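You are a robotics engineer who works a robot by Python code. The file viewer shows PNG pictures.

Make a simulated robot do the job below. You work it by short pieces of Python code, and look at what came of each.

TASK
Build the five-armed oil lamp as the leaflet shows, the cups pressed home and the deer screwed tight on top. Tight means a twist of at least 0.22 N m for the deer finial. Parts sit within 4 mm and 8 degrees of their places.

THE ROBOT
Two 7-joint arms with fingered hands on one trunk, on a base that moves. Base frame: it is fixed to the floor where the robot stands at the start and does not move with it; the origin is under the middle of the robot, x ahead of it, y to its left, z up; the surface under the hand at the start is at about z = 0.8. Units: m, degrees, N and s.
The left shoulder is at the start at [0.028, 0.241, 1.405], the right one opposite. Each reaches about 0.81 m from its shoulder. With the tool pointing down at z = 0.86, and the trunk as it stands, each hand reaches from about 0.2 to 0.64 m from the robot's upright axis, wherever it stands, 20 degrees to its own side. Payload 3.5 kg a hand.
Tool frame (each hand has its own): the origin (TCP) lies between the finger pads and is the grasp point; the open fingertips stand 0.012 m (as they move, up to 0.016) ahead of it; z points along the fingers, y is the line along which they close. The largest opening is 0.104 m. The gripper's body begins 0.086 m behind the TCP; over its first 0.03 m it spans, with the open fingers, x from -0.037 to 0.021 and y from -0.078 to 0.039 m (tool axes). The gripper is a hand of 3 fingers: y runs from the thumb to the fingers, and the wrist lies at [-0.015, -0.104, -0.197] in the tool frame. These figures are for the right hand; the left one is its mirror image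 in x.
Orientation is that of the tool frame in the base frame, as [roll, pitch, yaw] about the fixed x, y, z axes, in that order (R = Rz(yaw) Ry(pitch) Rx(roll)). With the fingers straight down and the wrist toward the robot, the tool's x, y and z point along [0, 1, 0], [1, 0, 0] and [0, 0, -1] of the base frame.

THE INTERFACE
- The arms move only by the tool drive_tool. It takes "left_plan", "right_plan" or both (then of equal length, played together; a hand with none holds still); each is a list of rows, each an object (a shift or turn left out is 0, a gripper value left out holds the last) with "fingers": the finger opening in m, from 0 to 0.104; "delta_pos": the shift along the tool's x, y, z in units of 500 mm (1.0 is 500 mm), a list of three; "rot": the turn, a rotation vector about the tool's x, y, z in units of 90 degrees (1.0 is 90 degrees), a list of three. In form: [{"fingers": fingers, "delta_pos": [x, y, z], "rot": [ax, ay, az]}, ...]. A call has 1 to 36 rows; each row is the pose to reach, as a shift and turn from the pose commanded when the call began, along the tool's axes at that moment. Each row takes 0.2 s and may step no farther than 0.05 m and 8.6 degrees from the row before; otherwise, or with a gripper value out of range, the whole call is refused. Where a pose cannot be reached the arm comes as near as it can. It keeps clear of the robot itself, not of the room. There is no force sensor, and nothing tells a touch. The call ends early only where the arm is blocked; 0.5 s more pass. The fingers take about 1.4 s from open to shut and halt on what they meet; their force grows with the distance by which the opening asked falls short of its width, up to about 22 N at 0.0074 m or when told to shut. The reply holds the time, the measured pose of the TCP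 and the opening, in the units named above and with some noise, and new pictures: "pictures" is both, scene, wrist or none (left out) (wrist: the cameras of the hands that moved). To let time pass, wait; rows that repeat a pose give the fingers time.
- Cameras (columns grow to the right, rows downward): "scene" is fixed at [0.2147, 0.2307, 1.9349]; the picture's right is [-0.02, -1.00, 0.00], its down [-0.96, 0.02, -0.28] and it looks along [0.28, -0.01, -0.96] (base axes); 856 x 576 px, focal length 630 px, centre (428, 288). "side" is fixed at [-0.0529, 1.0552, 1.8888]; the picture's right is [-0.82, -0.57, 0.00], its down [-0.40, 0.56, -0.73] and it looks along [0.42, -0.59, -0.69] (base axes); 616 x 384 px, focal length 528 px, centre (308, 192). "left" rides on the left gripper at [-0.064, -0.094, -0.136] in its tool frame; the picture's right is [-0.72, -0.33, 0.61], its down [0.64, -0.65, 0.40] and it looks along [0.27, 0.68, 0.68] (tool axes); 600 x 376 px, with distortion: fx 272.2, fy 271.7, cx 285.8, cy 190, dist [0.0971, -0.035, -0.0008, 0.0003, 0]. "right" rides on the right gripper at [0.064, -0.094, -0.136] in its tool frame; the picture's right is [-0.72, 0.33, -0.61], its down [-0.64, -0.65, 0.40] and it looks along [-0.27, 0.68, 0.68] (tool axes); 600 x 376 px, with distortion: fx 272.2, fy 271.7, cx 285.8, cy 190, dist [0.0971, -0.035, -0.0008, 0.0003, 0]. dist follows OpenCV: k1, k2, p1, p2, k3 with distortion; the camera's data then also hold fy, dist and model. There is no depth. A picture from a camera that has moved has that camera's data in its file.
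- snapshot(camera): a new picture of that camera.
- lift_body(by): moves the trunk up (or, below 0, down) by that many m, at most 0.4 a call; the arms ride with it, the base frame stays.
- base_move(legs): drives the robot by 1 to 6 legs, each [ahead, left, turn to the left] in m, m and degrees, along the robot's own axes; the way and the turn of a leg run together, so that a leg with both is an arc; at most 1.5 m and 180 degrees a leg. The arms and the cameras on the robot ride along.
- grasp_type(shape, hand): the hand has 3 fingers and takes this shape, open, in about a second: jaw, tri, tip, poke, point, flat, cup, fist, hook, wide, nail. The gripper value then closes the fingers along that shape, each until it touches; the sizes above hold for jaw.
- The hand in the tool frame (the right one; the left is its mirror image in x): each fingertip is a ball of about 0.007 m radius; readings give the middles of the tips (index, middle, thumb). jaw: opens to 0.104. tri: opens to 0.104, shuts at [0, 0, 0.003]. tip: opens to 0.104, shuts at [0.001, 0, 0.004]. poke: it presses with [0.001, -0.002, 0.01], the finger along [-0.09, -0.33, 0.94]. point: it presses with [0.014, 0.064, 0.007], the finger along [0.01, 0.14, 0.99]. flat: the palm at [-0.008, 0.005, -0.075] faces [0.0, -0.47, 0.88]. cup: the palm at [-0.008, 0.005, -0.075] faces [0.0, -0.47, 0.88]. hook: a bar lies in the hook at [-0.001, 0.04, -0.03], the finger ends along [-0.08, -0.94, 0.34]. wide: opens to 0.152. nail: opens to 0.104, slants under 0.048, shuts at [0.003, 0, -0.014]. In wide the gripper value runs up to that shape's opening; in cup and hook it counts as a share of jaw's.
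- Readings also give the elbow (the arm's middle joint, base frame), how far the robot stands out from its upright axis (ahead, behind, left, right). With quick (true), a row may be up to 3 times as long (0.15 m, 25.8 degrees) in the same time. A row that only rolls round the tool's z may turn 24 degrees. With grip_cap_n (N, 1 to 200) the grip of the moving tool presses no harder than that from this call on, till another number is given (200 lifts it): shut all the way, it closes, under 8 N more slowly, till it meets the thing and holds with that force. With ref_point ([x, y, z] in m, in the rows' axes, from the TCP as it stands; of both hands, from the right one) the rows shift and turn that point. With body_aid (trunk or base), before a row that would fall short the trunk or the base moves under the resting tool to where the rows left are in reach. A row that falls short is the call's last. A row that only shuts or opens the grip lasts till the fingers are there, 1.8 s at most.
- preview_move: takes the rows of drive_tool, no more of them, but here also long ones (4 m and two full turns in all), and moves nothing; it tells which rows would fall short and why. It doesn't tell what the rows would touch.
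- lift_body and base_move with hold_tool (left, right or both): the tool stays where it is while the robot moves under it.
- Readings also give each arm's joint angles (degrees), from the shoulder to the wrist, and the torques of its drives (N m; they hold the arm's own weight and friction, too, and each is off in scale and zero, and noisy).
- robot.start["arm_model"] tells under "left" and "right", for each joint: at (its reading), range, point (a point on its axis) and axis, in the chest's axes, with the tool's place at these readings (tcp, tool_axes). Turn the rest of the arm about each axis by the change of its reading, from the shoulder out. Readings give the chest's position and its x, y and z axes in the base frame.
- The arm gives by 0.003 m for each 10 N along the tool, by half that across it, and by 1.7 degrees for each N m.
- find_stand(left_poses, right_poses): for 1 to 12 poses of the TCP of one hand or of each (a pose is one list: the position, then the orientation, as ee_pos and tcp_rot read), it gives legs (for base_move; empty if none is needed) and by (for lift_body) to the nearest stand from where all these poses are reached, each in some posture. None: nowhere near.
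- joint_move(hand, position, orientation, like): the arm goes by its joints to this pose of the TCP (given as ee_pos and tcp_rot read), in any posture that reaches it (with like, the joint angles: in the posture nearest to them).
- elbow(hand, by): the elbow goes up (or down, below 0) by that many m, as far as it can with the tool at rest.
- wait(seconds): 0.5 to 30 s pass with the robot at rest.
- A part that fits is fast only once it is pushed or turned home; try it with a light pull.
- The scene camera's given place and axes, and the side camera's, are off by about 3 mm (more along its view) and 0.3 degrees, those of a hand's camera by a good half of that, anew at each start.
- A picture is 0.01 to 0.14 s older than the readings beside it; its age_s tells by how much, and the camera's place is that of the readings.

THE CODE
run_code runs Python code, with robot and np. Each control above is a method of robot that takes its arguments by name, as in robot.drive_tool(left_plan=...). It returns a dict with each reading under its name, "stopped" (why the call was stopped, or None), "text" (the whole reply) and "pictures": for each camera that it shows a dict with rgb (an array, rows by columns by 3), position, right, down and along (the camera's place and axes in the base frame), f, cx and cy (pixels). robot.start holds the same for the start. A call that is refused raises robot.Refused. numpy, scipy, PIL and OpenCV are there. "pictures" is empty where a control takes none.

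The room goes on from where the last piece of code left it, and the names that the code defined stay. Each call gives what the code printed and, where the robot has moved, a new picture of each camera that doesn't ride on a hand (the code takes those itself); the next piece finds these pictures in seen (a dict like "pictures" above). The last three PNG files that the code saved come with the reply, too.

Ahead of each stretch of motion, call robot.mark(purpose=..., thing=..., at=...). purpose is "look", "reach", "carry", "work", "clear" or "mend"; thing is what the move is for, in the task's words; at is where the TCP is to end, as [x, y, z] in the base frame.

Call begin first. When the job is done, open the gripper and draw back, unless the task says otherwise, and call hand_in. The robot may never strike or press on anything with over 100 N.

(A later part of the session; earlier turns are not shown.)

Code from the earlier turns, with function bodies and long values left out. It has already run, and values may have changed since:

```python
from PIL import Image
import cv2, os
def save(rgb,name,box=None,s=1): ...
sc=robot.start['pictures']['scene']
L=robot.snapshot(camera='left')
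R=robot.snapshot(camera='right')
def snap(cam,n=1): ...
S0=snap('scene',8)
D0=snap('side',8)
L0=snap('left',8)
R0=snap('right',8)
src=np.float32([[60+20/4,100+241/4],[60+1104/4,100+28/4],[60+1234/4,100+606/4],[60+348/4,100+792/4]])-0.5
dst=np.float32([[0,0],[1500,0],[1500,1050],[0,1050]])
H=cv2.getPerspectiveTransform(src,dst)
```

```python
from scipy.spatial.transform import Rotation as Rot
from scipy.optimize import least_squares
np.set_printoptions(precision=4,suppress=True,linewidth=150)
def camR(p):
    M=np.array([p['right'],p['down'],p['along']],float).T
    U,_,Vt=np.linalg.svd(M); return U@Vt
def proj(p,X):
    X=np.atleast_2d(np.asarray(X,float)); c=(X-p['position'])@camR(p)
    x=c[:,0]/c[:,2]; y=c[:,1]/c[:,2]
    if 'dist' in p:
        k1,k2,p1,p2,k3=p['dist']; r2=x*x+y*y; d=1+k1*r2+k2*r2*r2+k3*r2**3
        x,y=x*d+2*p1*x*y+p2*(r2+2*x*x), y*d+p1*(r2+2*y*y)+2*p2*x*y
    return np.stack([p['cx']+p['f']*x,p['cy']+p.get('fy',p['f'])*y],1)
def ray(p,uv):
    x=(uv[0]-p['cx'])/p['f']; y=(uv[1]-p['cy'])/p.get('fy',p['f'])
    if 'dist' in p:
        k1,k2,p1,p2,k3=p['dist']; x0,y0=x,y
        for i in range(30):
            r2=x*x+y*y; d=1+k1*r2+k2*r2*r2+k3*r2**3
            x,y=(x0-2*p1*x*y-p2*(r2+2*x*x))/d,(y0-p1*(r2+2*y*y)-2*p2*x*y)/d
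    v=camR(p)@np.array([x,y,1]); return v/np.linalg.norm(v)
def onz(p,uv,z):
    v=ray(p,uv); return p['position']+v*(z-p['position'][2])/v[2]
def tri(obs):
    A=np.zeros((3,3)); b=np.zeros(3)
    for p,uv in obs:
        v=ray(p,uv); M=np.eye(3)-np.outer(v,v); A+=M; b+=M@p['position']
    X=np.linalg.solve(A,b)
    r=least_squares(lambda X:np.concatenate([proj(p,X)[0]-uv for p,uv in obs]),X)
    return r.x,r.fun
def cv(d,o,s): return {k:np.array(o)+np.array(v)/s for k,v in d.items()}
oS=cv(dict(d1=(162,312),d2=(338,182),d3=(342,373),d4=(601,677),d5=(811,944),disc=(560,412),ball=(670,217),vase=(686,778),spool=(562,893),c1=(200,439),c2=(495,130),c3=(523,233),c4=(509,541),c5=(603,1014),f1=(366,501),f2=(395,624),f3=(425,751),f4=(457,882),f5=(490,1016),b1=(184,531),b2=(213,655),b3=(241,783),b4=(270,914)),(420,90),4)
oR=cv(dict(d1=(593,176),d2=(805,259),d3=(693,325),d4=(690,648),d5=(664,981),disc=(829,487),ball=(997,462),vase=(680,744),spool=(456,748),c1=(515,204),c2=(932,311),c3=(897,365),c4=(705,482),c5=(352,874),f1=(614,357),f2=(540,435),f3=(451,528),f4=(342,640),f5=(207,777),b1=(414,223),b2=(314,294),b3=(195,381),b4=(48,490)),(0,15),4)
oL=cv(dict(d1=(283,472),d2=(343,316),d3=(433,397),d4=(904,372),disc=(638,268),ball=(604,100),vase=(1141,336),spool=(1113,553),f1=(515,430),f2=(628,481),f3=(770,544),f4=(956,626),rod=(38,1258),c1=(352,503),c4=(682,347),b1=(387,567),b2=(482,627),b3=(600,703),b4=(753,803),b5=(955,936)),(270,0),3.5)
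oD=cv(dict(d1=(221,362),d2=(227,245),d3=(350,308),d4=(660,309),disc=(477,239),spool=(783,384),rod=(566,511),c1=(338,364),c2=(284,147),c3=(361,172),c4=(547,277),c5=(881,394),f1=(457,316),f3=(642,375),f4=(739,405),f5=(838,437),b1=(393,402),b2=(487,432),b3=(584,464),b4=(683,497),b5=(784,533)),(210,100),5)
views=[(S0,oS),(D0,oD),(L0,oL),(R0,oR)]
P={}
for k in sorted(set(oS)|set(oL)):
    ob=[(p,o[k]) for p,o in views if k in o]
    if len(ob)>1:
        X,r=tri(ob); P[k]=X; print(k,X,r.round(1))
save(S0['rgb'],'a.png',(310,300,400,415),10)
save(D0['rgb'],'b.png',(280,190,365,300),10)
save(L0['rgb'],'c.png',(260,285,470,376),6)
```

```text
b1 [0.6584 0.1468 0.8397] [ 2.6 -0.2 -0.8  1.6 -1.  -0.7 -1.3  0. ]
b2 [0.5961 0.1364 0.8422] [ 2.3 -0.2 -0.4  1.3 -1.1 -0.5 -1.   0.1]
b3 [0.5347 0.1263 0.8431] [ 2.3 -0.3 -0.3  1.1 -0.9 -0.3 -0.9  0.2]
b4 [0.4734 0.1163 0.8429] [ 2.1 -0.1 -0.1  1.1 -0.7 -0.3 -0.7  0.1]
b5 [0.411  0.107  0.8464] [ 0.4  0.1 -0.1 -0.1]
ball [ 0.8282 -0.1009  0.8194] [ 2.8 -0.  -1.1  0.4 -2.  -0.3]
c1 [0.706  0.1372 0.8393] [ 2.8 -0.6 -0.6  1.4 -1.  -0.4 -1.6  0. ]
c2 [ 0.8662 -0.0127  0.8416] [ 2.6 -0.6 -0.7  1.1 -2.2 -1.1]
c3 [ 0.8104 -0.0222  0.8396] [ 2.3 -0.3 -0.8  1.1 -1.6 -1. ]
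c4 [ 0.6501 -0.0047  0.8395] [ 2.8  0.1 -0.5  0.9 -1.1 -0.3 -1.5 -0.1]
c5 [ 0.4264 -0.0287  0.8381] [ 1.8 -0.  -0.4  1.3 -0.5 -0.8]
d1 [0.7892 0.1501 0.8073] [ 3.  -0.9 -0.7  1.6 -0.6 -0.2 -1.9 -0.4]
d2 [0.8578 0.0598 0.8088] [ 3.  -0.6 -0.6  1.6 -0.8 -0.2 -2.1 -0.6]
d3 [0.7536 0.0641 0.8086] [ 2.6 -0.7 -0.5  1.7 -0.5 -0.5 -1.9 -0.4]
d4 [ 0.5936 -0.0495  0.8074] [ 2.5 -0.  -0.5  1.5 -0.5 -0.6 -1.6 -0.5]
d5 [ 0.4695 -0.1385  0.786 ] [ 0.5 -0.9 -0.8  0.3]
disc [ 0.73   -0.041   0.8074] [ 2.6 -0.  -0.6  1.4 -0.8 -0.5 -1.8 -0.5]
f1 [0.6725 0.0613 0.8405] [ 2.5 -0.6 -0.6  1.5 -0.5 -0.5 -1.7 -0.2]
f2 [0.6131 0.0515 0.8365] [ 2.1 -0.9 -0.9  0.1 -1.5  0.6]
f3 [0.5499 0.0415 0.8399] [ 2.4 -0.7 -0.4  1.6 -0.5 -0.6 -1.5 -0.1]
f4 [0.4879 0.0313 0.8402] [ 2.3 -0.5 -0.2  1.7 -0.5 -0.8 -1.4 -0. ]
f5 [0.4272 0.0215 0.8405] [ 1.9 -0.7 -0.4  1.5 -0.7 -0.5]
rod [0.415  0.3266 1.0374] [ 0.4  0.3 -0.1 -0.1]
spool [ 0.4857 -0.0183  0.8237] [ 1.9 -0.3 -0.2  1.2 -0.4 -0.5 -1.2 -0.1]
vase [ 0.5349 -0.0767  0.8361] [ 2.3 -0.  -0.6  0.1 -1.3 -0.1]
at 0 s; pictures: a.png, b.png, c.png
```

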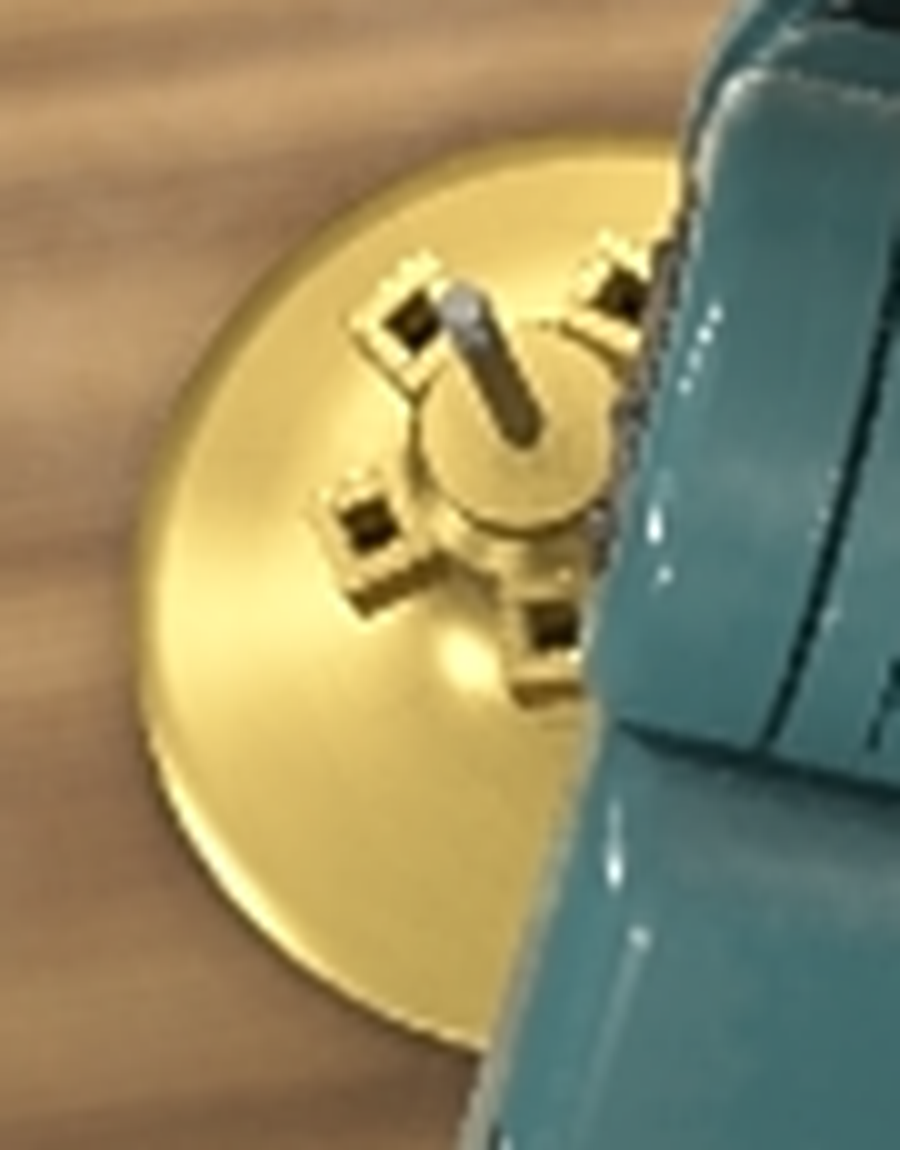

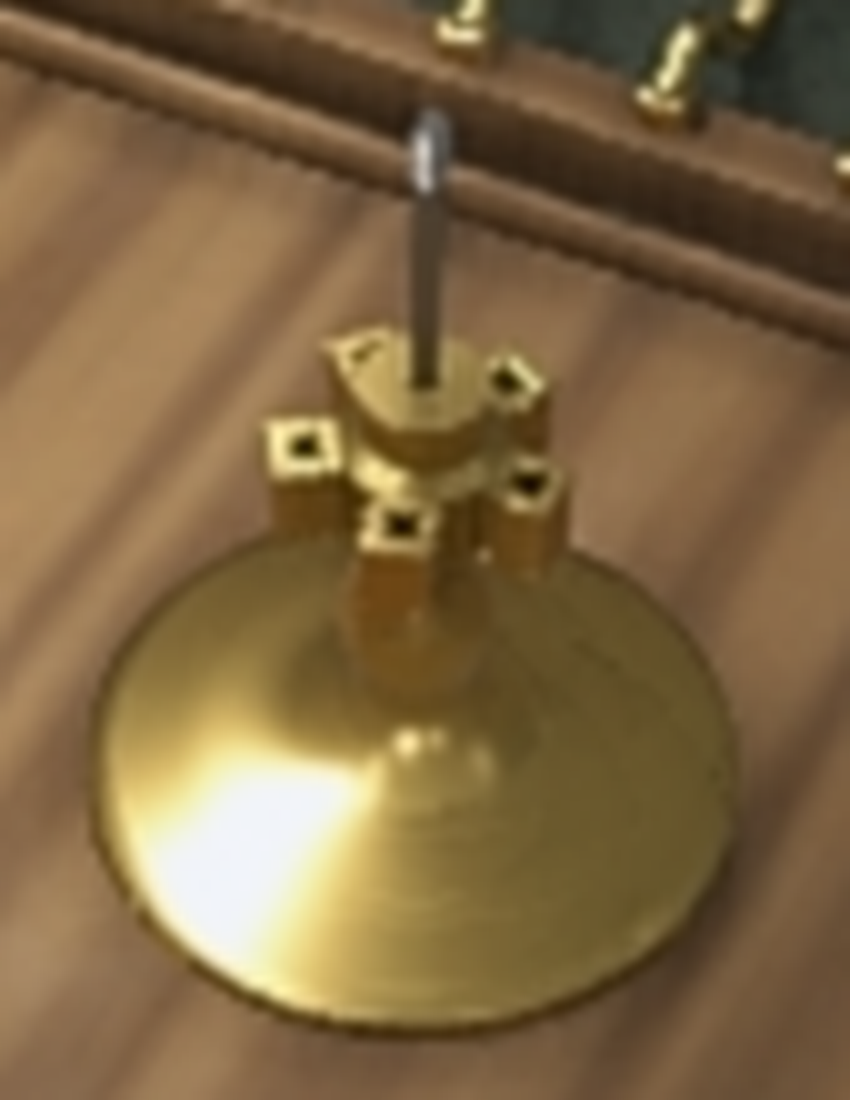

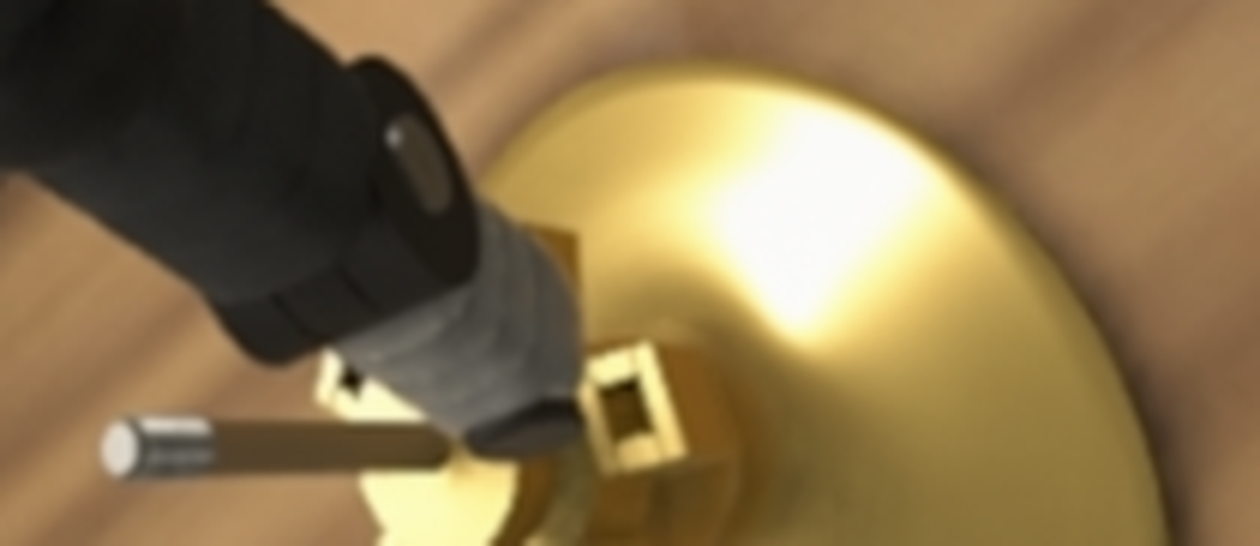

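```python
oS.update(cv(dict(rod=(461,304),foot=(521,433),sA=(413,322),sB=(622,294),sE=(368,524),sD=(553,627)),(310,300),10))
oD.update(cv(dict(rod=(432,120),foot=(425,385),sA=(302,444),sE=(401,525),sD=(530,484),sC=(507,381)),(280,190),10))
oL.update(cv(dict(rod=(120,450),sC=(627,408)),(260,285),6))
def adj(p,d):
    q=dict(p); R=camR(p); R2=R@Rot.from_rotvec(d[3:6]).as_matrix()
    q['position']=np.asarray(p['position'])+R@d[:3]; q['right'],q['down'],q['along']=R2.T; return q
keys=[k for k in sorted(set(oS)|set(oL)|set(oD)) if sum(k in o for p,o in views)>1]
X0=np.array([tri([(p,o[k]) for p,o in views if k in o])[0] for k in keys])
sig=[np.r_[.003,.003,.005,[np.radians(.3)]*3]]*2+[np.r_[.0018,.0018,.0025,[np.radians(.2)]*3]]*2
def res(x):
    d=x[:24].reshape(4,6); X=x[24:].reshape(-1,3); r=[]
    for i,(p,o) in enumerate(views):
        q=adj(p,d[i]); idx=[j for j,k in enumerate(keys) if k in o]
        r.append(((proj(q,X[idx])-np.array([o[keys[j]] for j in idx]))/0.3).ravel()); r.append(d[i]/sig[i])
    return np.concatenate(r)
r=least_squares(res,np.r_[np.zeros(24),X0.ravel()],loss='soft_l1',x_scale=0.001)
dcam=r.x[:24].reshape(4,6); print(dcam[:,:3]*1000,np.degrees(dcam[:,3:]))
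P={k:X for k,X in zip(keys,r.x[24:].reshape(-1,3))}
for k in keys: print(k,P[k],np.concatenate([proj(adj(p,dcam[i]),P[k])[0]-o[k] for i,(p,o) in enumerate(views) if k in o]).round(1))
```

```text
[[-0.6724 -0.3139  0.6027]
 [ 0.5761 -0.8718 -1.5147]
 [-0.5438 -0.6685 -2.0698]
 [-1.2491  0.495   2.4558]] [[ 0.0628  0.3415  0.392 ]
 [-0.1121  0.0079 -0.1211]
 [ 0.1388  0.0409 -0.0653]
 [ 0.0621 -0.0871 -0.0715]]
b1 [0.6567 0.1445 0.8417] [ 0.1  0.8 -0.2  0.2 -0.2 -0.3  0.  -0. ]
b2 [0.5948 0.1344 0.844 ] [-0.1  0.7  0.1 -0.1 -0.3  0.   0.2  0. ]
b3 [0.5338 0.1245 0.8449] [ 0.   0.4  0.1 -0.3 -0.2  0.2  0.2  0. ]
b4 [0.4727 0.1146 0.8445] [ 0.   0.5  0.1 -0.2 -0.1  0.1  0.2 -0. ]
b5 [0.4119 0.1045 0.8417] [ 0.1  0.  -0.  -0. ]
ball [ 0.8256 -0.1035  0.8234] [ 0.1  0.1 -0.1  0.1  0.1 -0.1]
c1 [0.7047 0.1349 0.841 ] [ 0.1  0.1 -0.  -0.  -0.2 -0.   0.   0.1]
c2 [ 0.8657 -0.0167  0.8412] [-0.1 -0.1  0.1 -0.1 -0.1  0.1]
c3 [ 0.8096 -0.0259  0.8395] [-0.2  0.2 -0.1 -0.1  0.3  0.1]
c4 [ 0.649  -0.0067  0.8415] [ 0.2  0.3  0.  -0.5 -0.4  0.1  0.1  0.1]
c5 [ 0.425  -0.0301  0.8409] [-0.1  0.3 -0.  -0.   0.1 -0.1]
d1 [0.7881 0.1474 0.8088] [ 0.2 -0.2 -0.1  0.1  0.2  0.1 -0.1 -0.2]
d2 [0.8571 0.0566 0.8098] [ 0.1 -0.2  0.   0.   0.1  0.1 -0.1 -0.1]
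d3 [0.7526 0.0615 0.81  ] [-0.1 -0.2  0.1  0.2  0.3 -0.1 -0.1 -0.1]
d4 [ 0.5927 -0.0515  0.8092] [ 0.   0.  -0.1  0.2  0.1 -0.1 -0.  -0.1]
d5 [ 0.4614 -0.1355  0.8108] [ 0.  -0.1 -0.   0. ]
disc [ 0.7293 -0.0437  0.8086] [-0.   0.1 -0.1 -0.  -0.  -0.1  0.   0. ]
f1 [0.6713 0.0591 0.8423] [-0.1 -0.1 -0.1  0.1  0.3 -0.1 -0.1 -0.1]
f2 [0.6103 0.0495 0.8418] [-0.1 -0.2  0.1 -0.1 -0.2  0.1]
f3 [0.549  0.0397 0.8418] [ 0.1 -0.3 -0.1  0.3  0.1 -0.1 -0.2 -0. ]
f4 [0.4871 0.0298 0.8422] [ 0.1 -0.2  0.   0.4 -0.  -0.3 -0.3  0.1]
f5 [0.4259 0.0198 0.843 ] [ 0.1 -0.3  0.   0.1 -0.1  0. ]
foot [0.414  0.3272 0.9478] [-0.  -0.1  0.2  0.1]
rod [0.415  0.3273 1.038 ] [-0.1 -0.  -0.  -0.1  0.1  0. ]
sA [0.4365 0.3466 0.9296] [-0.  -0.1  0.2  0.1]
sC [0.4093 0.2993 0.928 ] [-0.3 -0.1  0.1  0.1]
sD [0.386  0.3238 0.9273] [ 0.   0.1 -0.1 -0. ]
sE [0.4034 0.3536 0.9286] [ 0.  0. -0. -0.]
spool [ 0.4849 -0.0198  0.826 ] [-0.3 -0.2  0.  -0.1  0.  -0.  -0.   0.2]
vase [ 0.5333 -0.0777  0.8403] [-0.1 -0.1  0.1  0.1  0.1 -0.1]
at 0 s; pictures: none, as the robot has not moved
```

```python
DC={'scene':dcam[0],'side':dcam[1],'left':dcam[2],'right':dcam[3]}
S,D,Lc,Rc=adj(S0,dcam[0]),adj(D0,dcam[1]),adj(L0,dcam[2]),adj(R0,dcam[3])
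for n,uv in dict(fl=(100,495),fr=(716,392),br=(629,91),lf_br=(368.5,251.5),lf_bl=(147,298)).items(): print(n,onz(S,uv,0.8))
print('leaf tr',tri([(S,(336,107)),(D,(80+602/5,140+22/5))]))
print('leaf tl',tri([(S,(65,160)),(D,(80+24/5,140+623/5))]))
print('leaf br',tri([(S,(368.5,251.5)),(D,(80+897/5,140+463/5)),(Lc,(270+179/3.5,858/3.5))]))
print('tray corner',tri([(S,(420+42/4,90+155/4)),(Rc,(608/4,15+38/4)),(Lc,(270+157/3.5,465/3.5))]))
for uv in [(666,55),(958,1032),(248,1168)]: print('tray',onz(S,np.array((420,90))+np.array(uv)/4,0.818))
# shelf edge
def plane(p,a,b):
    n=np.cross(ray(p,a),ray(p,b)); n/=np.linalg.norm(n); return n,n@p['position']
n1,e1=plane(S,(0,112),(690,14)); n2,e2=plane(D,(33,221),(303,0))
for y in (0,0.3,0.6): print('shelf',y,np.linalg.solve(np.array([n1,n2,[0,1,0]]),[e1,e2,y]))
# rectified arm profile
ua=np.array([np.cos(np.radians(-80.7)),np.sin(np.radians(-80.7)),0]); ez=np.array([0,0,1.])
def rectify(p,O,u,v,ur,vr,res=0.0001):
    a=np.arange(ur[0],ur[1],res); b=np.arange(vr[1],vr[0],-res); A,B=np.meshgrid(a,b)
    X=O+A.reshape(-1,1)*u+B.reshape(-1,1)*v; uv=proj(p,X)-0.5
    return cv2.remap(p['rgb'],uv[:,0].reshape(A.shape).astype(np.float32),uv[:,1].reshape(A.shape).astype(np.float32),cv2.INTER_CUBIC)
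def grid(im,ur,vr,res=0.0001,step=0.01):
    im=im.copy()
    for a in np.arange(np.ceil(ur[0]/step)*step,ur[1],step):
        x=int(round((a-ur[0])/res)); cv2.line(im,(x,0),(x,im.shape[0]),(0,255,255),1); cv2.putText(im,'%d'%round(a*1000),(x+2,12),0,0.45,(255,255,255),1)
    for b in np.arange(np.ceil(vr[0]/step)*step,vr[1],step):
        y=int(round((vr[1]-b)/res)); cv2.line(im,(0,y),(im.shape[1],y),(0,255,255),1); cv2.putText(im,'%d'%round(b*1000),(2,y-2),0,0.45,(255,255,255),1)
    return im
ur,vr=(-.015,.11),(-.03,.03)
ims=[grid(rectify(p,np.r_[P[k][:2],0.843],ua,ez,ur,vr),ur,vr) for p,k in [(Rc,'b1'),(Lc,'b1')]]
save(np.vstack(ims),'a.png')
ims=[grid(rectify(p,np.r_[P[k][:2],0.843],ua,ez,ur,vr),ur,vr) for p,k in [(Rc,'b2'),(Rc,'b3')]]
save(np.vstack(ims),'b.png')
va=np.cross(ez,ua); vr=(-.02,.02)
ims=[grid(rectify(p,np.r_[P[k][:2],0.843],ua,va,ur,vr),ur,vr) for p,k in [(Rc,'b4'),(Lc,'b4'),(S,'b4')]]
save(np.vstack(ims),'c.png')
```

```text
fl [0.1918 0.7881 0.8   ]
fr [ 0.3386 -0.2925  0.8   ]
br [ 0.959  -0.2081  0.8   ]
lf_br [0.6211 0.3297 0.8   ]
lf_bl [0.5396 0.7422 0.8   ]
leaf tr (array([0.7675, 0.3576, 1.0648]), array([ 0.0439,  0.1299, -0.1867, -0.126 ]))
leaf tl (array([0.6869, 0.7699, 1.0638]), array([-0.1146, -0.3419,  0.392 ,  0.2856]))
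leaf br (array([0.6195, 0.3297, 0.8039]), array([-0.1641,  0.097 ,  0.123 ,  0.0736,  0.0115, -0.239 ]))
tray corner (array([0.8745, 0.2045, 0.8123]), array([ 0.0668, -0.1943, -0.5302,  0.2683, -0.1188, -0.38  ]))
tray [ 0.9198 -0.1118  0.818 ]
tray [ 0.4176 -0.1947  0.818 ]
tray [0.3649 0.1276 0.818 ]
shelf 0 [0.6978 0.     1.3312]
shelf 0.3 [0.6557 0.3    1.3306]
shelf 0.6 [0.6136 0.6    1.33  ]
at 0 s; pictures: a.png, b.png, c.png
```

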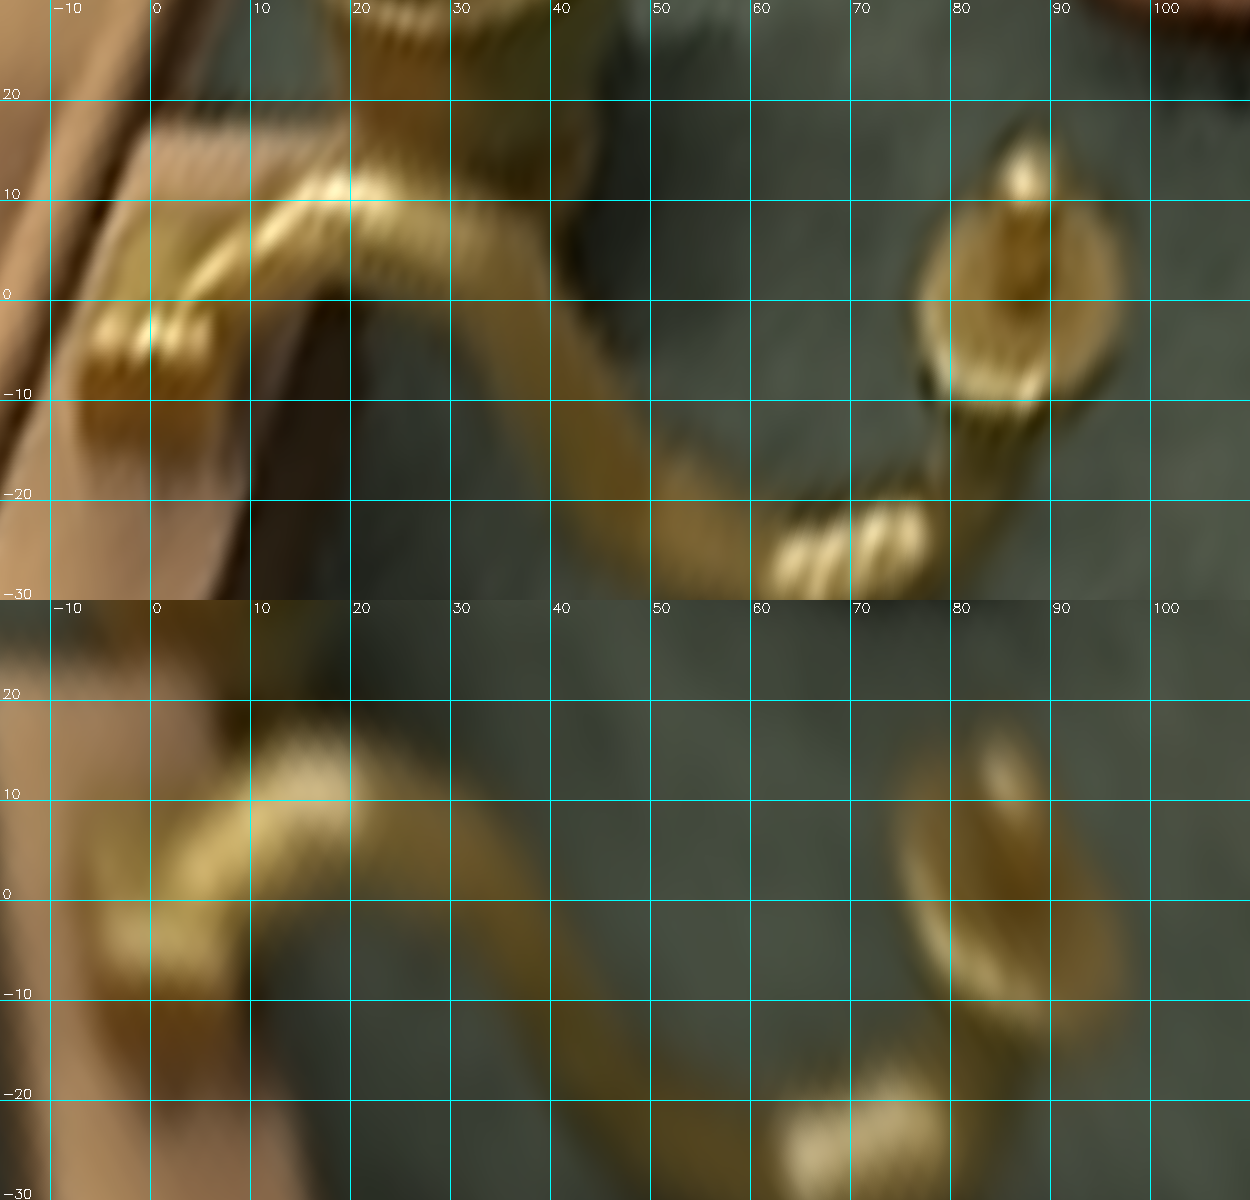

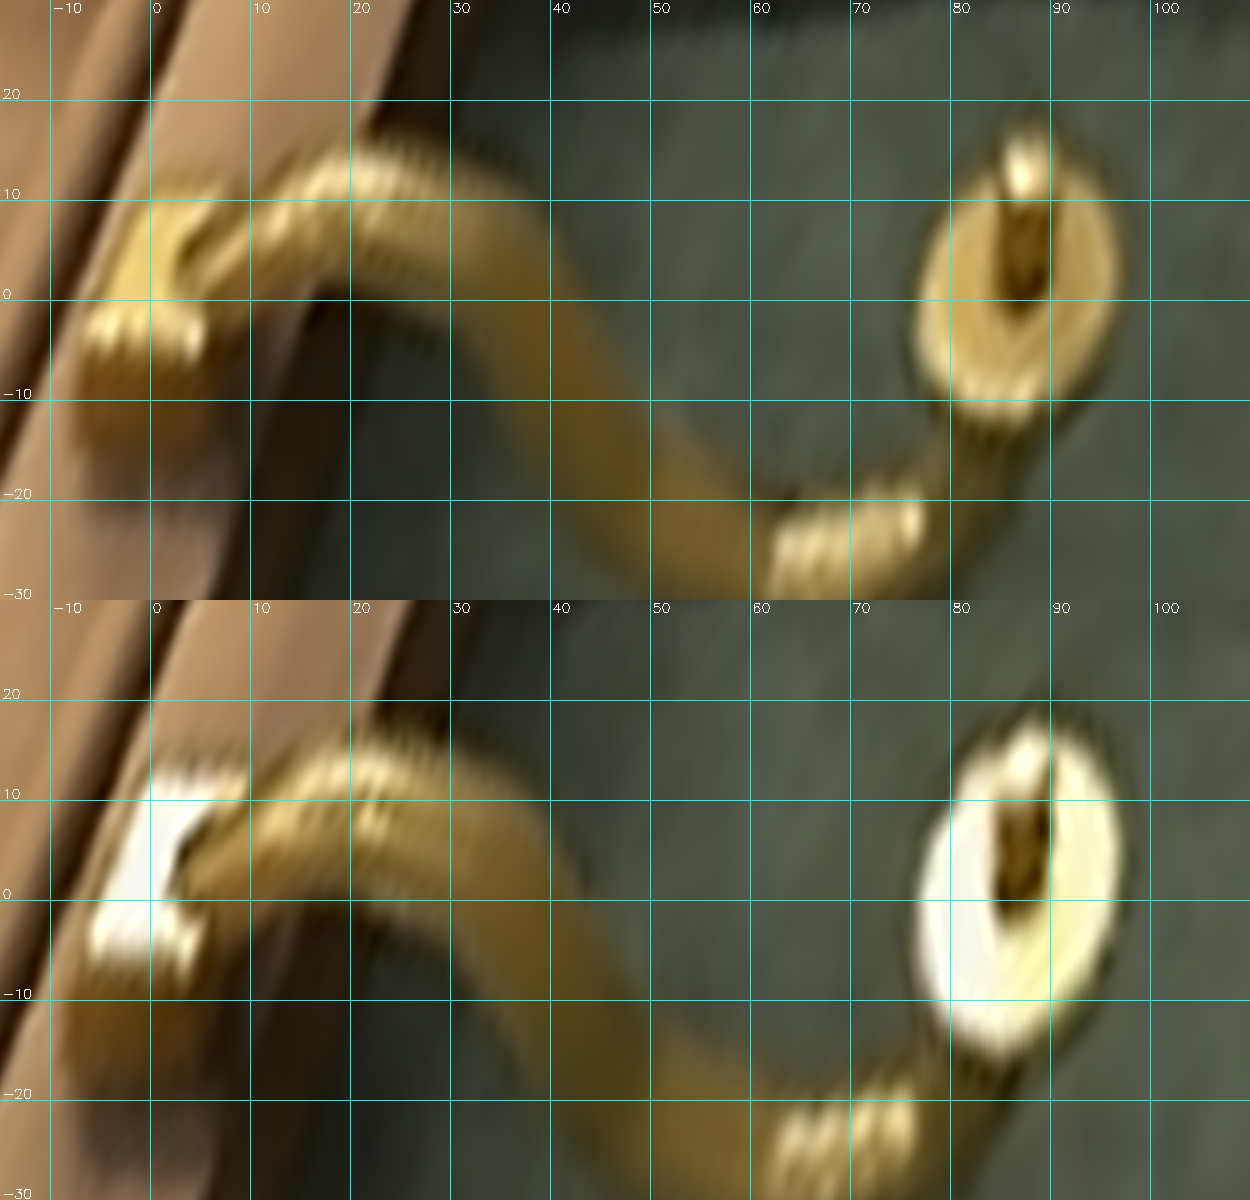

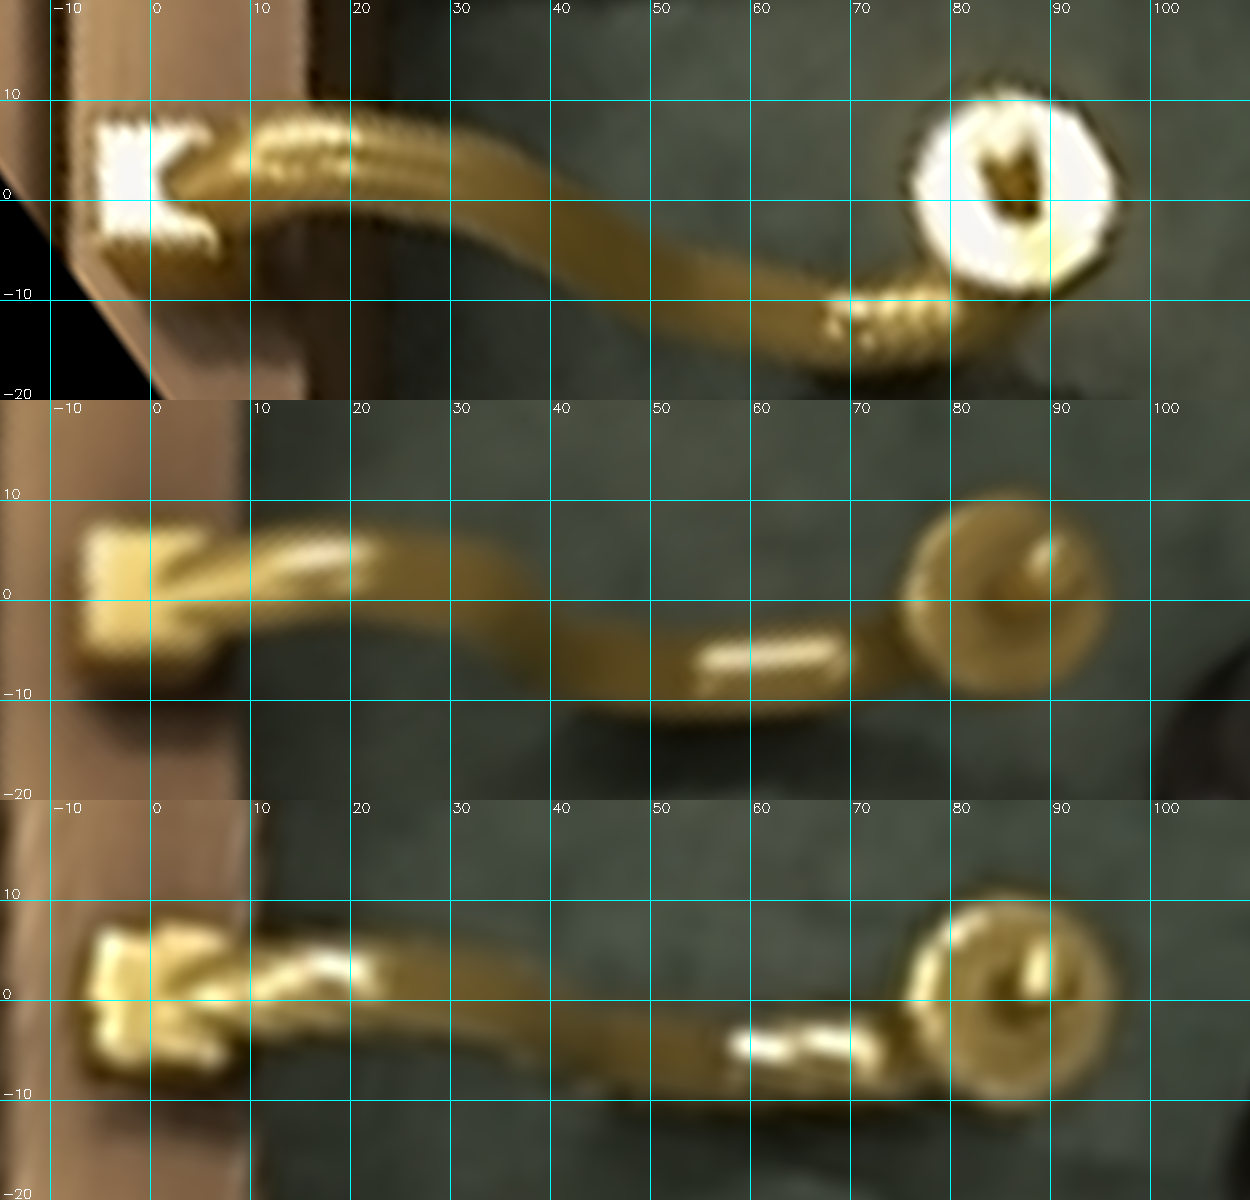

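```python
AM=robot.start['arm_model']
def Rpy(r): return Rot.from_euler('xyz',r,degrees=True).as_matrix()
def toRpy(R): return Rot.from_matrix(R).as_euler('xyz',degrees=True)
def Rdown(psi,tilt=0,side=0):
    # psi: heading of tool y; tilt>0: fingers lean toward +y (wrist lower/back); side: about tool y
    c,s=np.cos(np.radians(psi)),np.sin(np.radians(psi))
    R=np.array([[-s,c,0],[c,s,0],[0,0,-1.]]).T
    return R@Rot.from_euler('x',-tilt,degrees=True).as_matrix()@Rot.from_euler('y',side,degrees=True).as_matrix()
for name,pos in dict(c2=[.866,-.017,.83],d2=[.857,.057,.812],ball=[.826,-.103,.815],b1=[.66,.125,.85]).items():
    for h in ('left','right'):
        r=robot.find_stand(**{h+'_poses':[list(pos)+list(toRpy(Rdown(0)))]})
        print(name,h,r['text'])
print({k:v for k,v in r.items() if k!='pictures'})
```

```text
c2 left legs: [[0.075, 0.0, 0.0], [0.0, 0.0, -60.0]]
by: -0.3
c2 right legs: [[0.075, 0.0, 0.0], [0.0, 0.0, 60.0]]
by: -0.3
d2 left legs: [[0.075, -0.075, 0.0], [0.0, 0.0, -30.0]]
by: -0.3
d2 right legs: [[0.075, 0.0, 0.0], [0.0, 0.0, 60.0]]
by: -0.3
ball left legs: [[0.075, -0.075, 0.0], [0.0, 0.0, -30.0]]
by: -0.3
ball right legs: [[0.075, 0.0, 0.0], [0.0, 0.0, 30.0]]
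by: -0.3
b1 left legs: [[0.075, 0.0, 0.0]]
by: -0.2
b1 right legs: [[0.075, 0.075, 0.0], [0.0, 0.0, 15.0]]
by: -0.2
{'stopped': None, 'text': 'legs: [[0.075, 0.075, 0.0], [0.0, 0.0, 15.0]]\nby: -0.2', 'legs': [[0.075, 0.075, 0.0], [0.0, 0.0, 15.0]], 'by': -0.2}
at 0 s; pictures: scene, side
```

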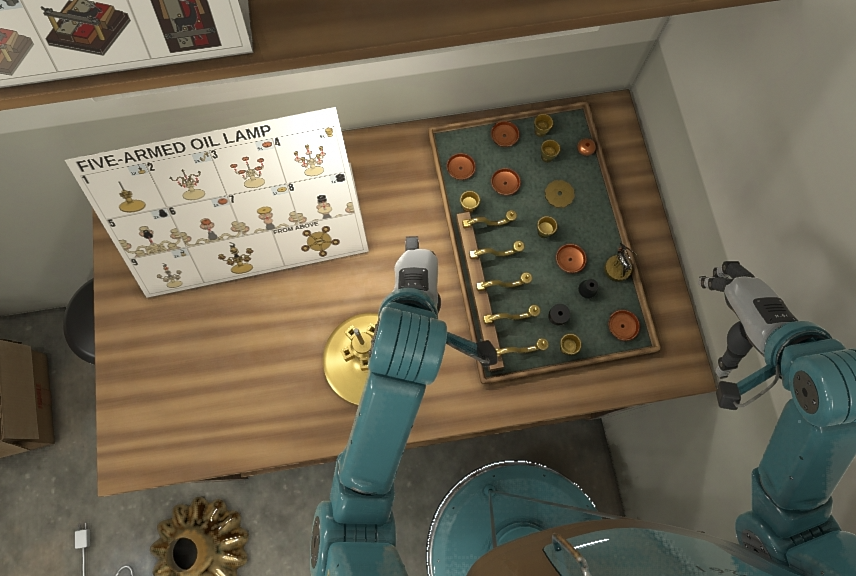

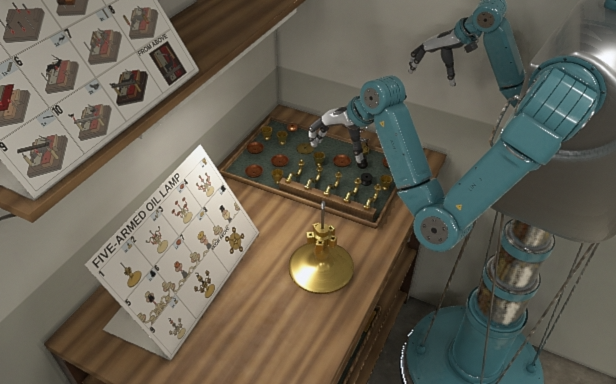

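```python
def rodr(a,t):
    K=np.array([[0,-a[2],a[1]],[a[2],0,-a[0]],[-a[1],a[0],0]]); return np.eye(3)+np.sin(t)*K+(1-np.cos(t))*K@K
ARM={}
for h in AM:
    m=AM[h]; ax=np.array(m['axis']); ax/=np.linalg.norm(ax,axis=1)[:,None]
    U,_,Vt=np.linalg.svd(np.array(m['tool_axes']).T)
    ARM[h]=dict(at=np.array(m['at']),rng=np.array(m['range']),pt=np.array(m['point']),ax=ax,tcp=np.array(m['tcp']),R=U@Vt)
def fk(h,q,full=False):
    m=ARM[h]; R=np.eye(3); t=np.zeros(3); pts=[]; axs=[]
    for i in range(7):
        pts.append(R@m['pt'][i]+t); axs.append(R@m['ax'][i])
        Ri=rodr(m['ax'][i],np.radians(q[i]-m['at'][i])); t=t+R@(m['pt'][i]-Ri@m['pt'][i]); R=R@Ri
    p=R@m['tcp']+t; Rt=R@m['R']
    return (p,Rt,np.array(pts),np.array(axs)) if full else (p,Rt)
def chest(stand):
    x,y,hd,z=stand; Rz=Rot.from_euler('z',hd,degrees=True).as_matrix()
    return np.array([x,y,z])+Rz@np.array([0.003,-0.001,0]), Rz@Rot.from_euler('y',1.31,degrees=True).as_matrix()
def ik(h,stand,p,R,q0=None,it=60,marg=3):
    c,Rc_=chest(stand); pl=Rc_.T@(np.asarray(p)-c); Rl=Rc_.T@R; m=ARM[h]
    q=np.array(m['at'] if q0 is None else q0,float); lo,hi=m['rng'][:,0]+marg,m['rng'][:,1]-marg
    for k in range(it):
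        pp,RR,pts,axs=fk(h,q,True)
        e=np.r_[pl-pp,0.2*Rot.from_matrix(Rl@RR.T).as_rotvec()]
        if np.linalg.norm(e)<2e-4: break
        J=np.vstack([np.cross(axs,pp-pts).T,0.2*axs.T]); w=np.ones(7)
        for rep in range(3):
            Jw=J*w; dq=np.degrees(w*(Jw.T@np.linalg.solve(Jw@Jw.T+4e-4*np.eye(6),e)))
            bad=((q<=lo+1e-6)&(dq<0))|((q>=hi-1e-6)&(dq>0))
            if not bad.any(): break
            w[bad]=0
        s=min(1,15/max(1e-9,abs(dq).max())); q=np.clip(q+s*dq,lo,hi)
    return q,np.linalg.norm(e),(Rc_@pts.T).T+c
LAMP=np.array([0.4147,0.3272])
def sweep(h,stand,p,tilt=0):
    out={}
    for sg in (1,-1):
        q=None
        for psi in range(0,sg*300,sg*10):
            pp=p(psi) if callable(p) else p
            q,e,pts=ik(h,stand,pp,Rdown(psi,tilt),q)
            if e>1e-3: break
            out[psi]=(q,pts[3])
    return out
for stand in [(0,0,0,1.405),(0.02,0.2,8,1.405),(0.02,0.2,8,1.3),(0.02,0.2,8,1.2),(0.0,0.33,8,1.405),(0.0,0.33,8,1.3)]:
    for h in ('left','right'):
        o=sweep(h,stand,np.r_[LAMP,0.95]); print(stand,h,(min(o),max(o)) if o else None)
```

```text
(0, 0, 0, 1.405) left (-180, 200)
(0, 0, 0, 1.405) right None
(0.02, 0.2, 8, 1.405) left (-170, 90)
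(0.02, 0.2, 8, 1.405) right (-40, 130)
(0.02, 0.2, 8, 1.3) left (-220, 60)
(0.02, 0.2, 8, 1.3) right (-20, 160)
(0.02, 0.2, 8, 1.2) left (-230, 30)
(0.02, 0.2, 8, 1.2) right None
(0.0, 0.33, 8, 1.405) left (-120, 60)
(0.0, 0.33, 8, 1.405) right (-80, 170)
(0.0, 0.33, 8, 1.3) left (-150, 40)
(0.0, 0.33, 8, 1.3) right (-40, 230)
at 0 s; pictures: none, as the robot has not moved
```

```python
st=robot.start
CMD={h:(np.array(st[h+'_ee_pos']),Rpy(st[h+'_tcp_rot'])) for h in ('left','right')}
def rows_from(h,poses,fing=None,base=None):
    p0,R0=base or CMD[h]; rows=[]
    for i,(p,R) in enumerate(poses):
        row={'delta_pos':list(map(float,R0.T@(np.asarray(p)-p0)/0.5)),'rot':list(map(float,Rot.from_matrix(R0.T@R).as_rotvec()/(np.pi/2)))}
        if fing is not None: row['fingers']=float(fing[i] if hasattr(fing,'__len__') else fing)
        rows.append(row)
    return rows
poses=[([0.44,0.3,1.05],Rdown(0))]+[(np.r_[LAMP,0.96],Rdown(-a)) for a in range(0,200,20)]
r=robot.preview_move(left_plan=rows_from('left',poses)); print({k:v for k,v in r.items() if k!='pictures'})
poses=[([0.44,0.3,1.05],Rdown(0))]+[(np.r_[LAMP,0.96],Rdown(a)) for a in range(0,220,20)]
r=robot.preview_move(left_plan=rows_from('left',poses)); print(r['text'])
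```

```text
{'stopped': None, 'text': 'every row is in reach\nleft fingertips at the last pose, as now bent (base frame): [[0.356, 0.332, 0.958], [0.355, 0.315, 0.957], [0.473, 0.326, 0.959]]', 'every row is in reach': '', 'left fingertips at the last pose, as now bent (base frame)': [[0.356, 0.332, 0.958], [0.355, 0.315, 0.957], [0.473, 0.326, 0.959]]}
every row is in reach
left fingertips at the last pose, as now bent (base frame): [[0.357, 0.312, 0.958], [0.362, 0.295, 0.957], [0.469, 0.346, 0.959]]
at 0 s; pictures: scene, side
```

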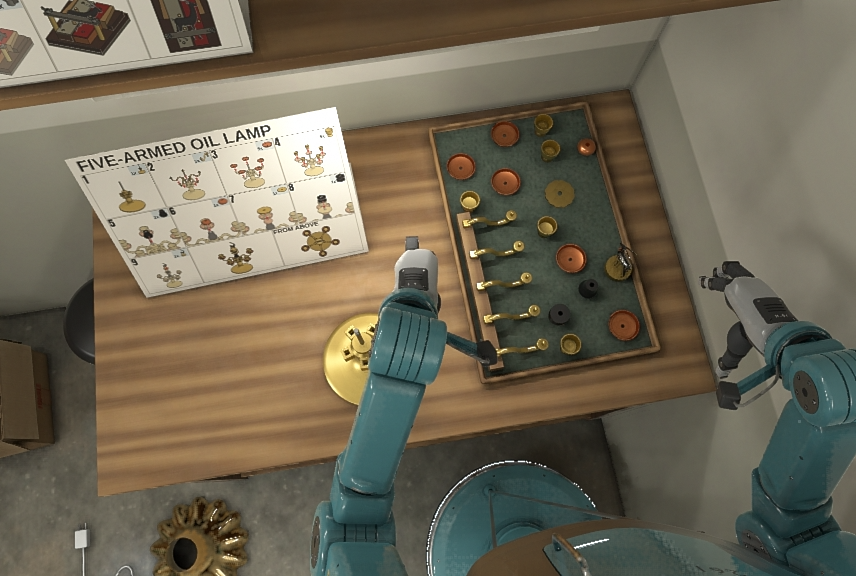

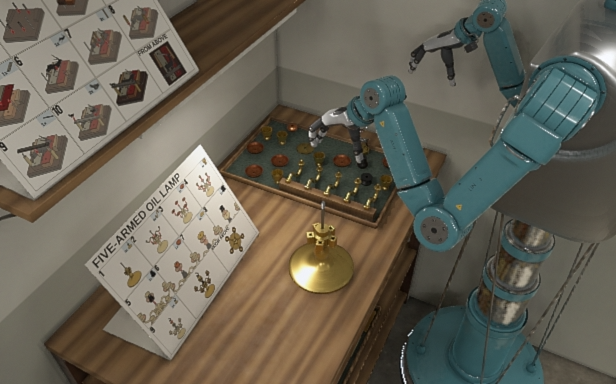

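```python
def dirv(a): return np.array([np.cos(np.radians(a)),np.sin(np.radians(a)),0.])
SOCK=dict(B=-29.7,A=42.3,E=114.3,D=186.3,C=258.3)
L3=np.r_[LAMP,0]
def emu(h,stand,poses,now=None):
    # preview as if the robot stood at 'stand'
    now=now or (0.0049,-0.0002,0.1,1.4052)
    c1,R1=chest(stand); c0,R0_=chest(now); T=R0_@R1.T
    ps=[(c0+T@(np.asarray(p)-c1),T@R) for p,R in poses]
    try: r=robot.preview_move(**{h+'_plan':rows_from(h,ps)})
    except robot.Refused as e: return 'refused '+str(e)
    return r['text'].split('\n'+h+' fingertips')[0]
def yawpath(p0,a0,p1,a1,step=40):
    n=int(max(1,np.ceil(abs(a1-a0)/step)))
    return [(np.asarray(p0)+(np.asarray(p1)-np.asarray(p0))*(i+1)/n,Rdown(a0+(a1-a0)*(i+1)/n)) for i in range(n)]
for stand in [(0.02,0.17,35,1.3),(0.02,0.17,35,1.22),(0.01,0.25,35,1.25),(0.01,0.25,20,1.25)]:
    print('=====',stand)
    for b,s,psi in [('b1','B',60.3),('b2','A',132.3),('b3','E',204.3),('b4','C',-11.7),('b5','D',-83.7)]:
        g=P[b]+0.022*ua; g[2]=0.85; t=L3+0.0505*dirv(SOCK[s])+[0,0,0.945]
        ps=[(g+[0,0,0.12],Rdown(9.3)),(g,Rdown(9.3)),(g+[0,0,0.15],Rdown(9.3))]+yawpath(g+[0,0,0.15],9.3,t+[0,0,0.06],psi)+[(t,Rdown(psi))]
        print(b,s,emu('right',stand,ps)[:300])
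```

```text
===== (0.02, 0.17, 35, 1.3)
b1 B every row is in reach
b2 A every row is in reach
b3 E every row is in reach
b4 C right hand would fall short: row 4, 5 (row 4: the arm would meet the robot's body; short by 0.066 m and 7.0 degrees; another posture of the arm reaches the last pose; with body_aid the robot looks for a place from which the rows are in reach)
b5 D right hand would fall short: row 1, 2, 3, 4, 5, 6, 7 (row 1: joint 4, 6 at its end (1 is at the shoulder); short by 0.131 m and 16.0 degrees; another posture of the arm reaches the last pose; with body_aid the robot looks for a place from which the rows are in reach)
===== (0.02, 0.17, 35, 1.22)
b1 B every row is in reach
b2 A every row is in reach
b3 E every row is in reach
b4 C right hand would fall short: row 1, 3, 4 (row 1: the arm would meet the robot's body; short by 0.146 m and 20.0 degrees; another posture of the arm reaches the last pose; with body_aid the robot looks for a place from which the rows are in reach)
b5 D right hand would fall short: row 1, 2, 3, 4, 5, 6, 7 (row 1: the arm would meet the robot's body; short by 0.163 m and 22.0 degrees; another posture of the arm reaches the last pose; with body_aid the robot looks for a place from which the rows are in reach)
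===== (0.01, 0.25, 35, 1.25)
b1 B every row is in reach
b2 A every row is in reach
b3 E every row is in reach
b4 C right hand would fall short: row 1, 2, 3, 4, 5 (row 1: joint 4, 6 at its end (1 is at the shoulder); short by 0.188 m and 18.0 degrees; another posture of the arm reaches the last pose; with body_aid the robot looks for a place from which the rows are in reach)
b5 D right hand would fall short: row 1, 2, 3, 4, 5, 6, 7 (row 1: joint 4, 6 at its end (1 is at the shoulder); short by 0.213 m and 20.0 degrees; another posture of the arm reaches the last pose; with body_aid the robot looks for a place from which the rows are in reach)
===== (0.01, 0.25, 20, 1.25)
b1 B every row is in reach
b2 A every row is in reach
b3 E right hand would fall short: row 8, 9 (row 8: joint 2, 3, 7 at its end (1 is at the shoulder); short by 0.01 m and 54.0 degrees; another posture of the arm reaches the last pose; with body_aid the robot looks for a place from which the rows are in reach)
b4 C every row is in reach
b5 D right hand would fall short: row 1, 3, 4, 5, 6, 7 (row 1: joint 4, 6 at its end (1 is at the shoulder); short by 0.085 m and 6.0 degrees; another posture of the arm reaches the last pose; with body_aid the robot looks for a place from which the rows are in reach)
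at 0 s; pictures: scene, side
```

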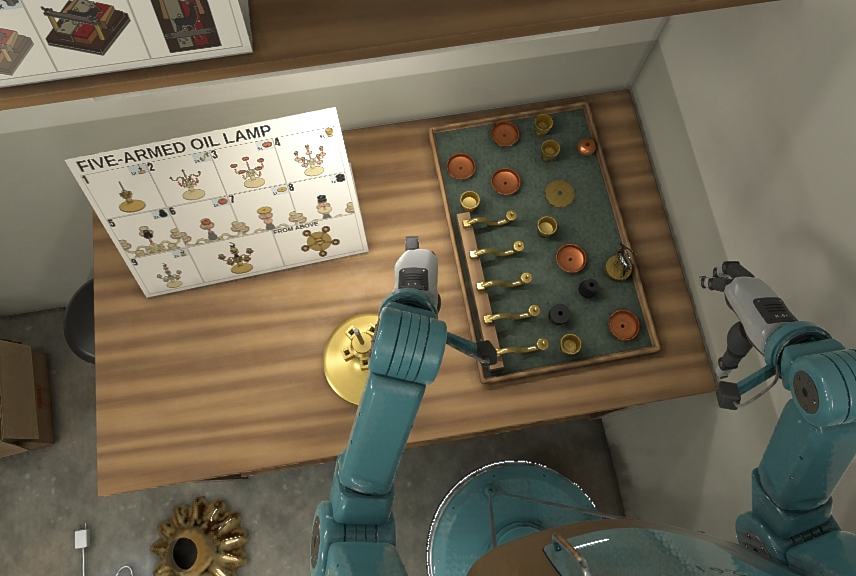

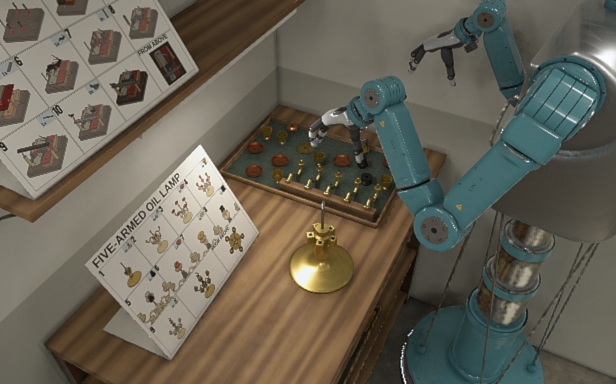

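```python
import time,re
t0=time.time()
def short(t):
    if t.startswith('every'): return 'ok'
    m=re.search(r'row ([\d, ]+) \(row \d+: ([^;]*); short by ([\d.]+) m and ([\d.]+)',t)
    return ('X r%s %s %s/%s'%(m.group(1).replace(' ',''),m.group(2)[:14],m.group(3),m.group(4))) if m else t[:80]
for stand in [(0.02,0.17,40,1.3),(0.02,0.17,45,1.22),(0.02,0.17,30,1.3)]:
    print('=====',stand)
    home=np.array([0.55,0.15,1.02])
    for b,s,p0,psi in [('b1','B',9.3,60.3),('b2','A',9.3,132.3),('b3','E',9.3,204.3),('b4','C',189.3,168.3),('b5','D',189.3,96.3)]:
        g=P[b]+0.022*ua; g[2]=0.85; t=L3+0.0505*dirv(SOCK[s])+[0,0,0.945]
        ps=[(home,Rdown(50))]+yawpath(home,50,g+[0,0,0.1],p0)+[(g,Rdown(p0)),(g+[0,0,0.12],Rdown(p0))]+yawpath(g+[0,0,0.12],p0,t+[0,0,0.06],psi)+[(t,Rdown(psi))]
        print(b,s,len(ps),short(emu('right',stand,ps)))
print(time.time()-t0)
```

```text
===== (0.02, 0.17, 40, 1.3)
b1 B 8 ok
b2 A 10 ok
b3 E 11 ok
b4 C 9 ok
b5 D 11 ok
===== (0.02, 0.17, 45, 1.22)
b1 B 8 X r1,2 the arm would  0.224/4.0
b2 A 10 X r1,2,3 the arm would  0.224/4.0
b3 E 11 X r1,2,3 the arm would  0.224/4.0
b4 C 9 X r1,2,3,4,5 the arm would  0.224/4.0
b5 D 11 X r1,2,3,4,5,6 the arm would  0.224/4.0
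===== (0.02, 0.17, 30, 1.3)
b1 B 8 ok
b2 A 10 ok
b3 E 11 ok
b4 C 9 ok
b5 D 11 ok
5.515484571456909
at 0 s; pictures: scene, side
```

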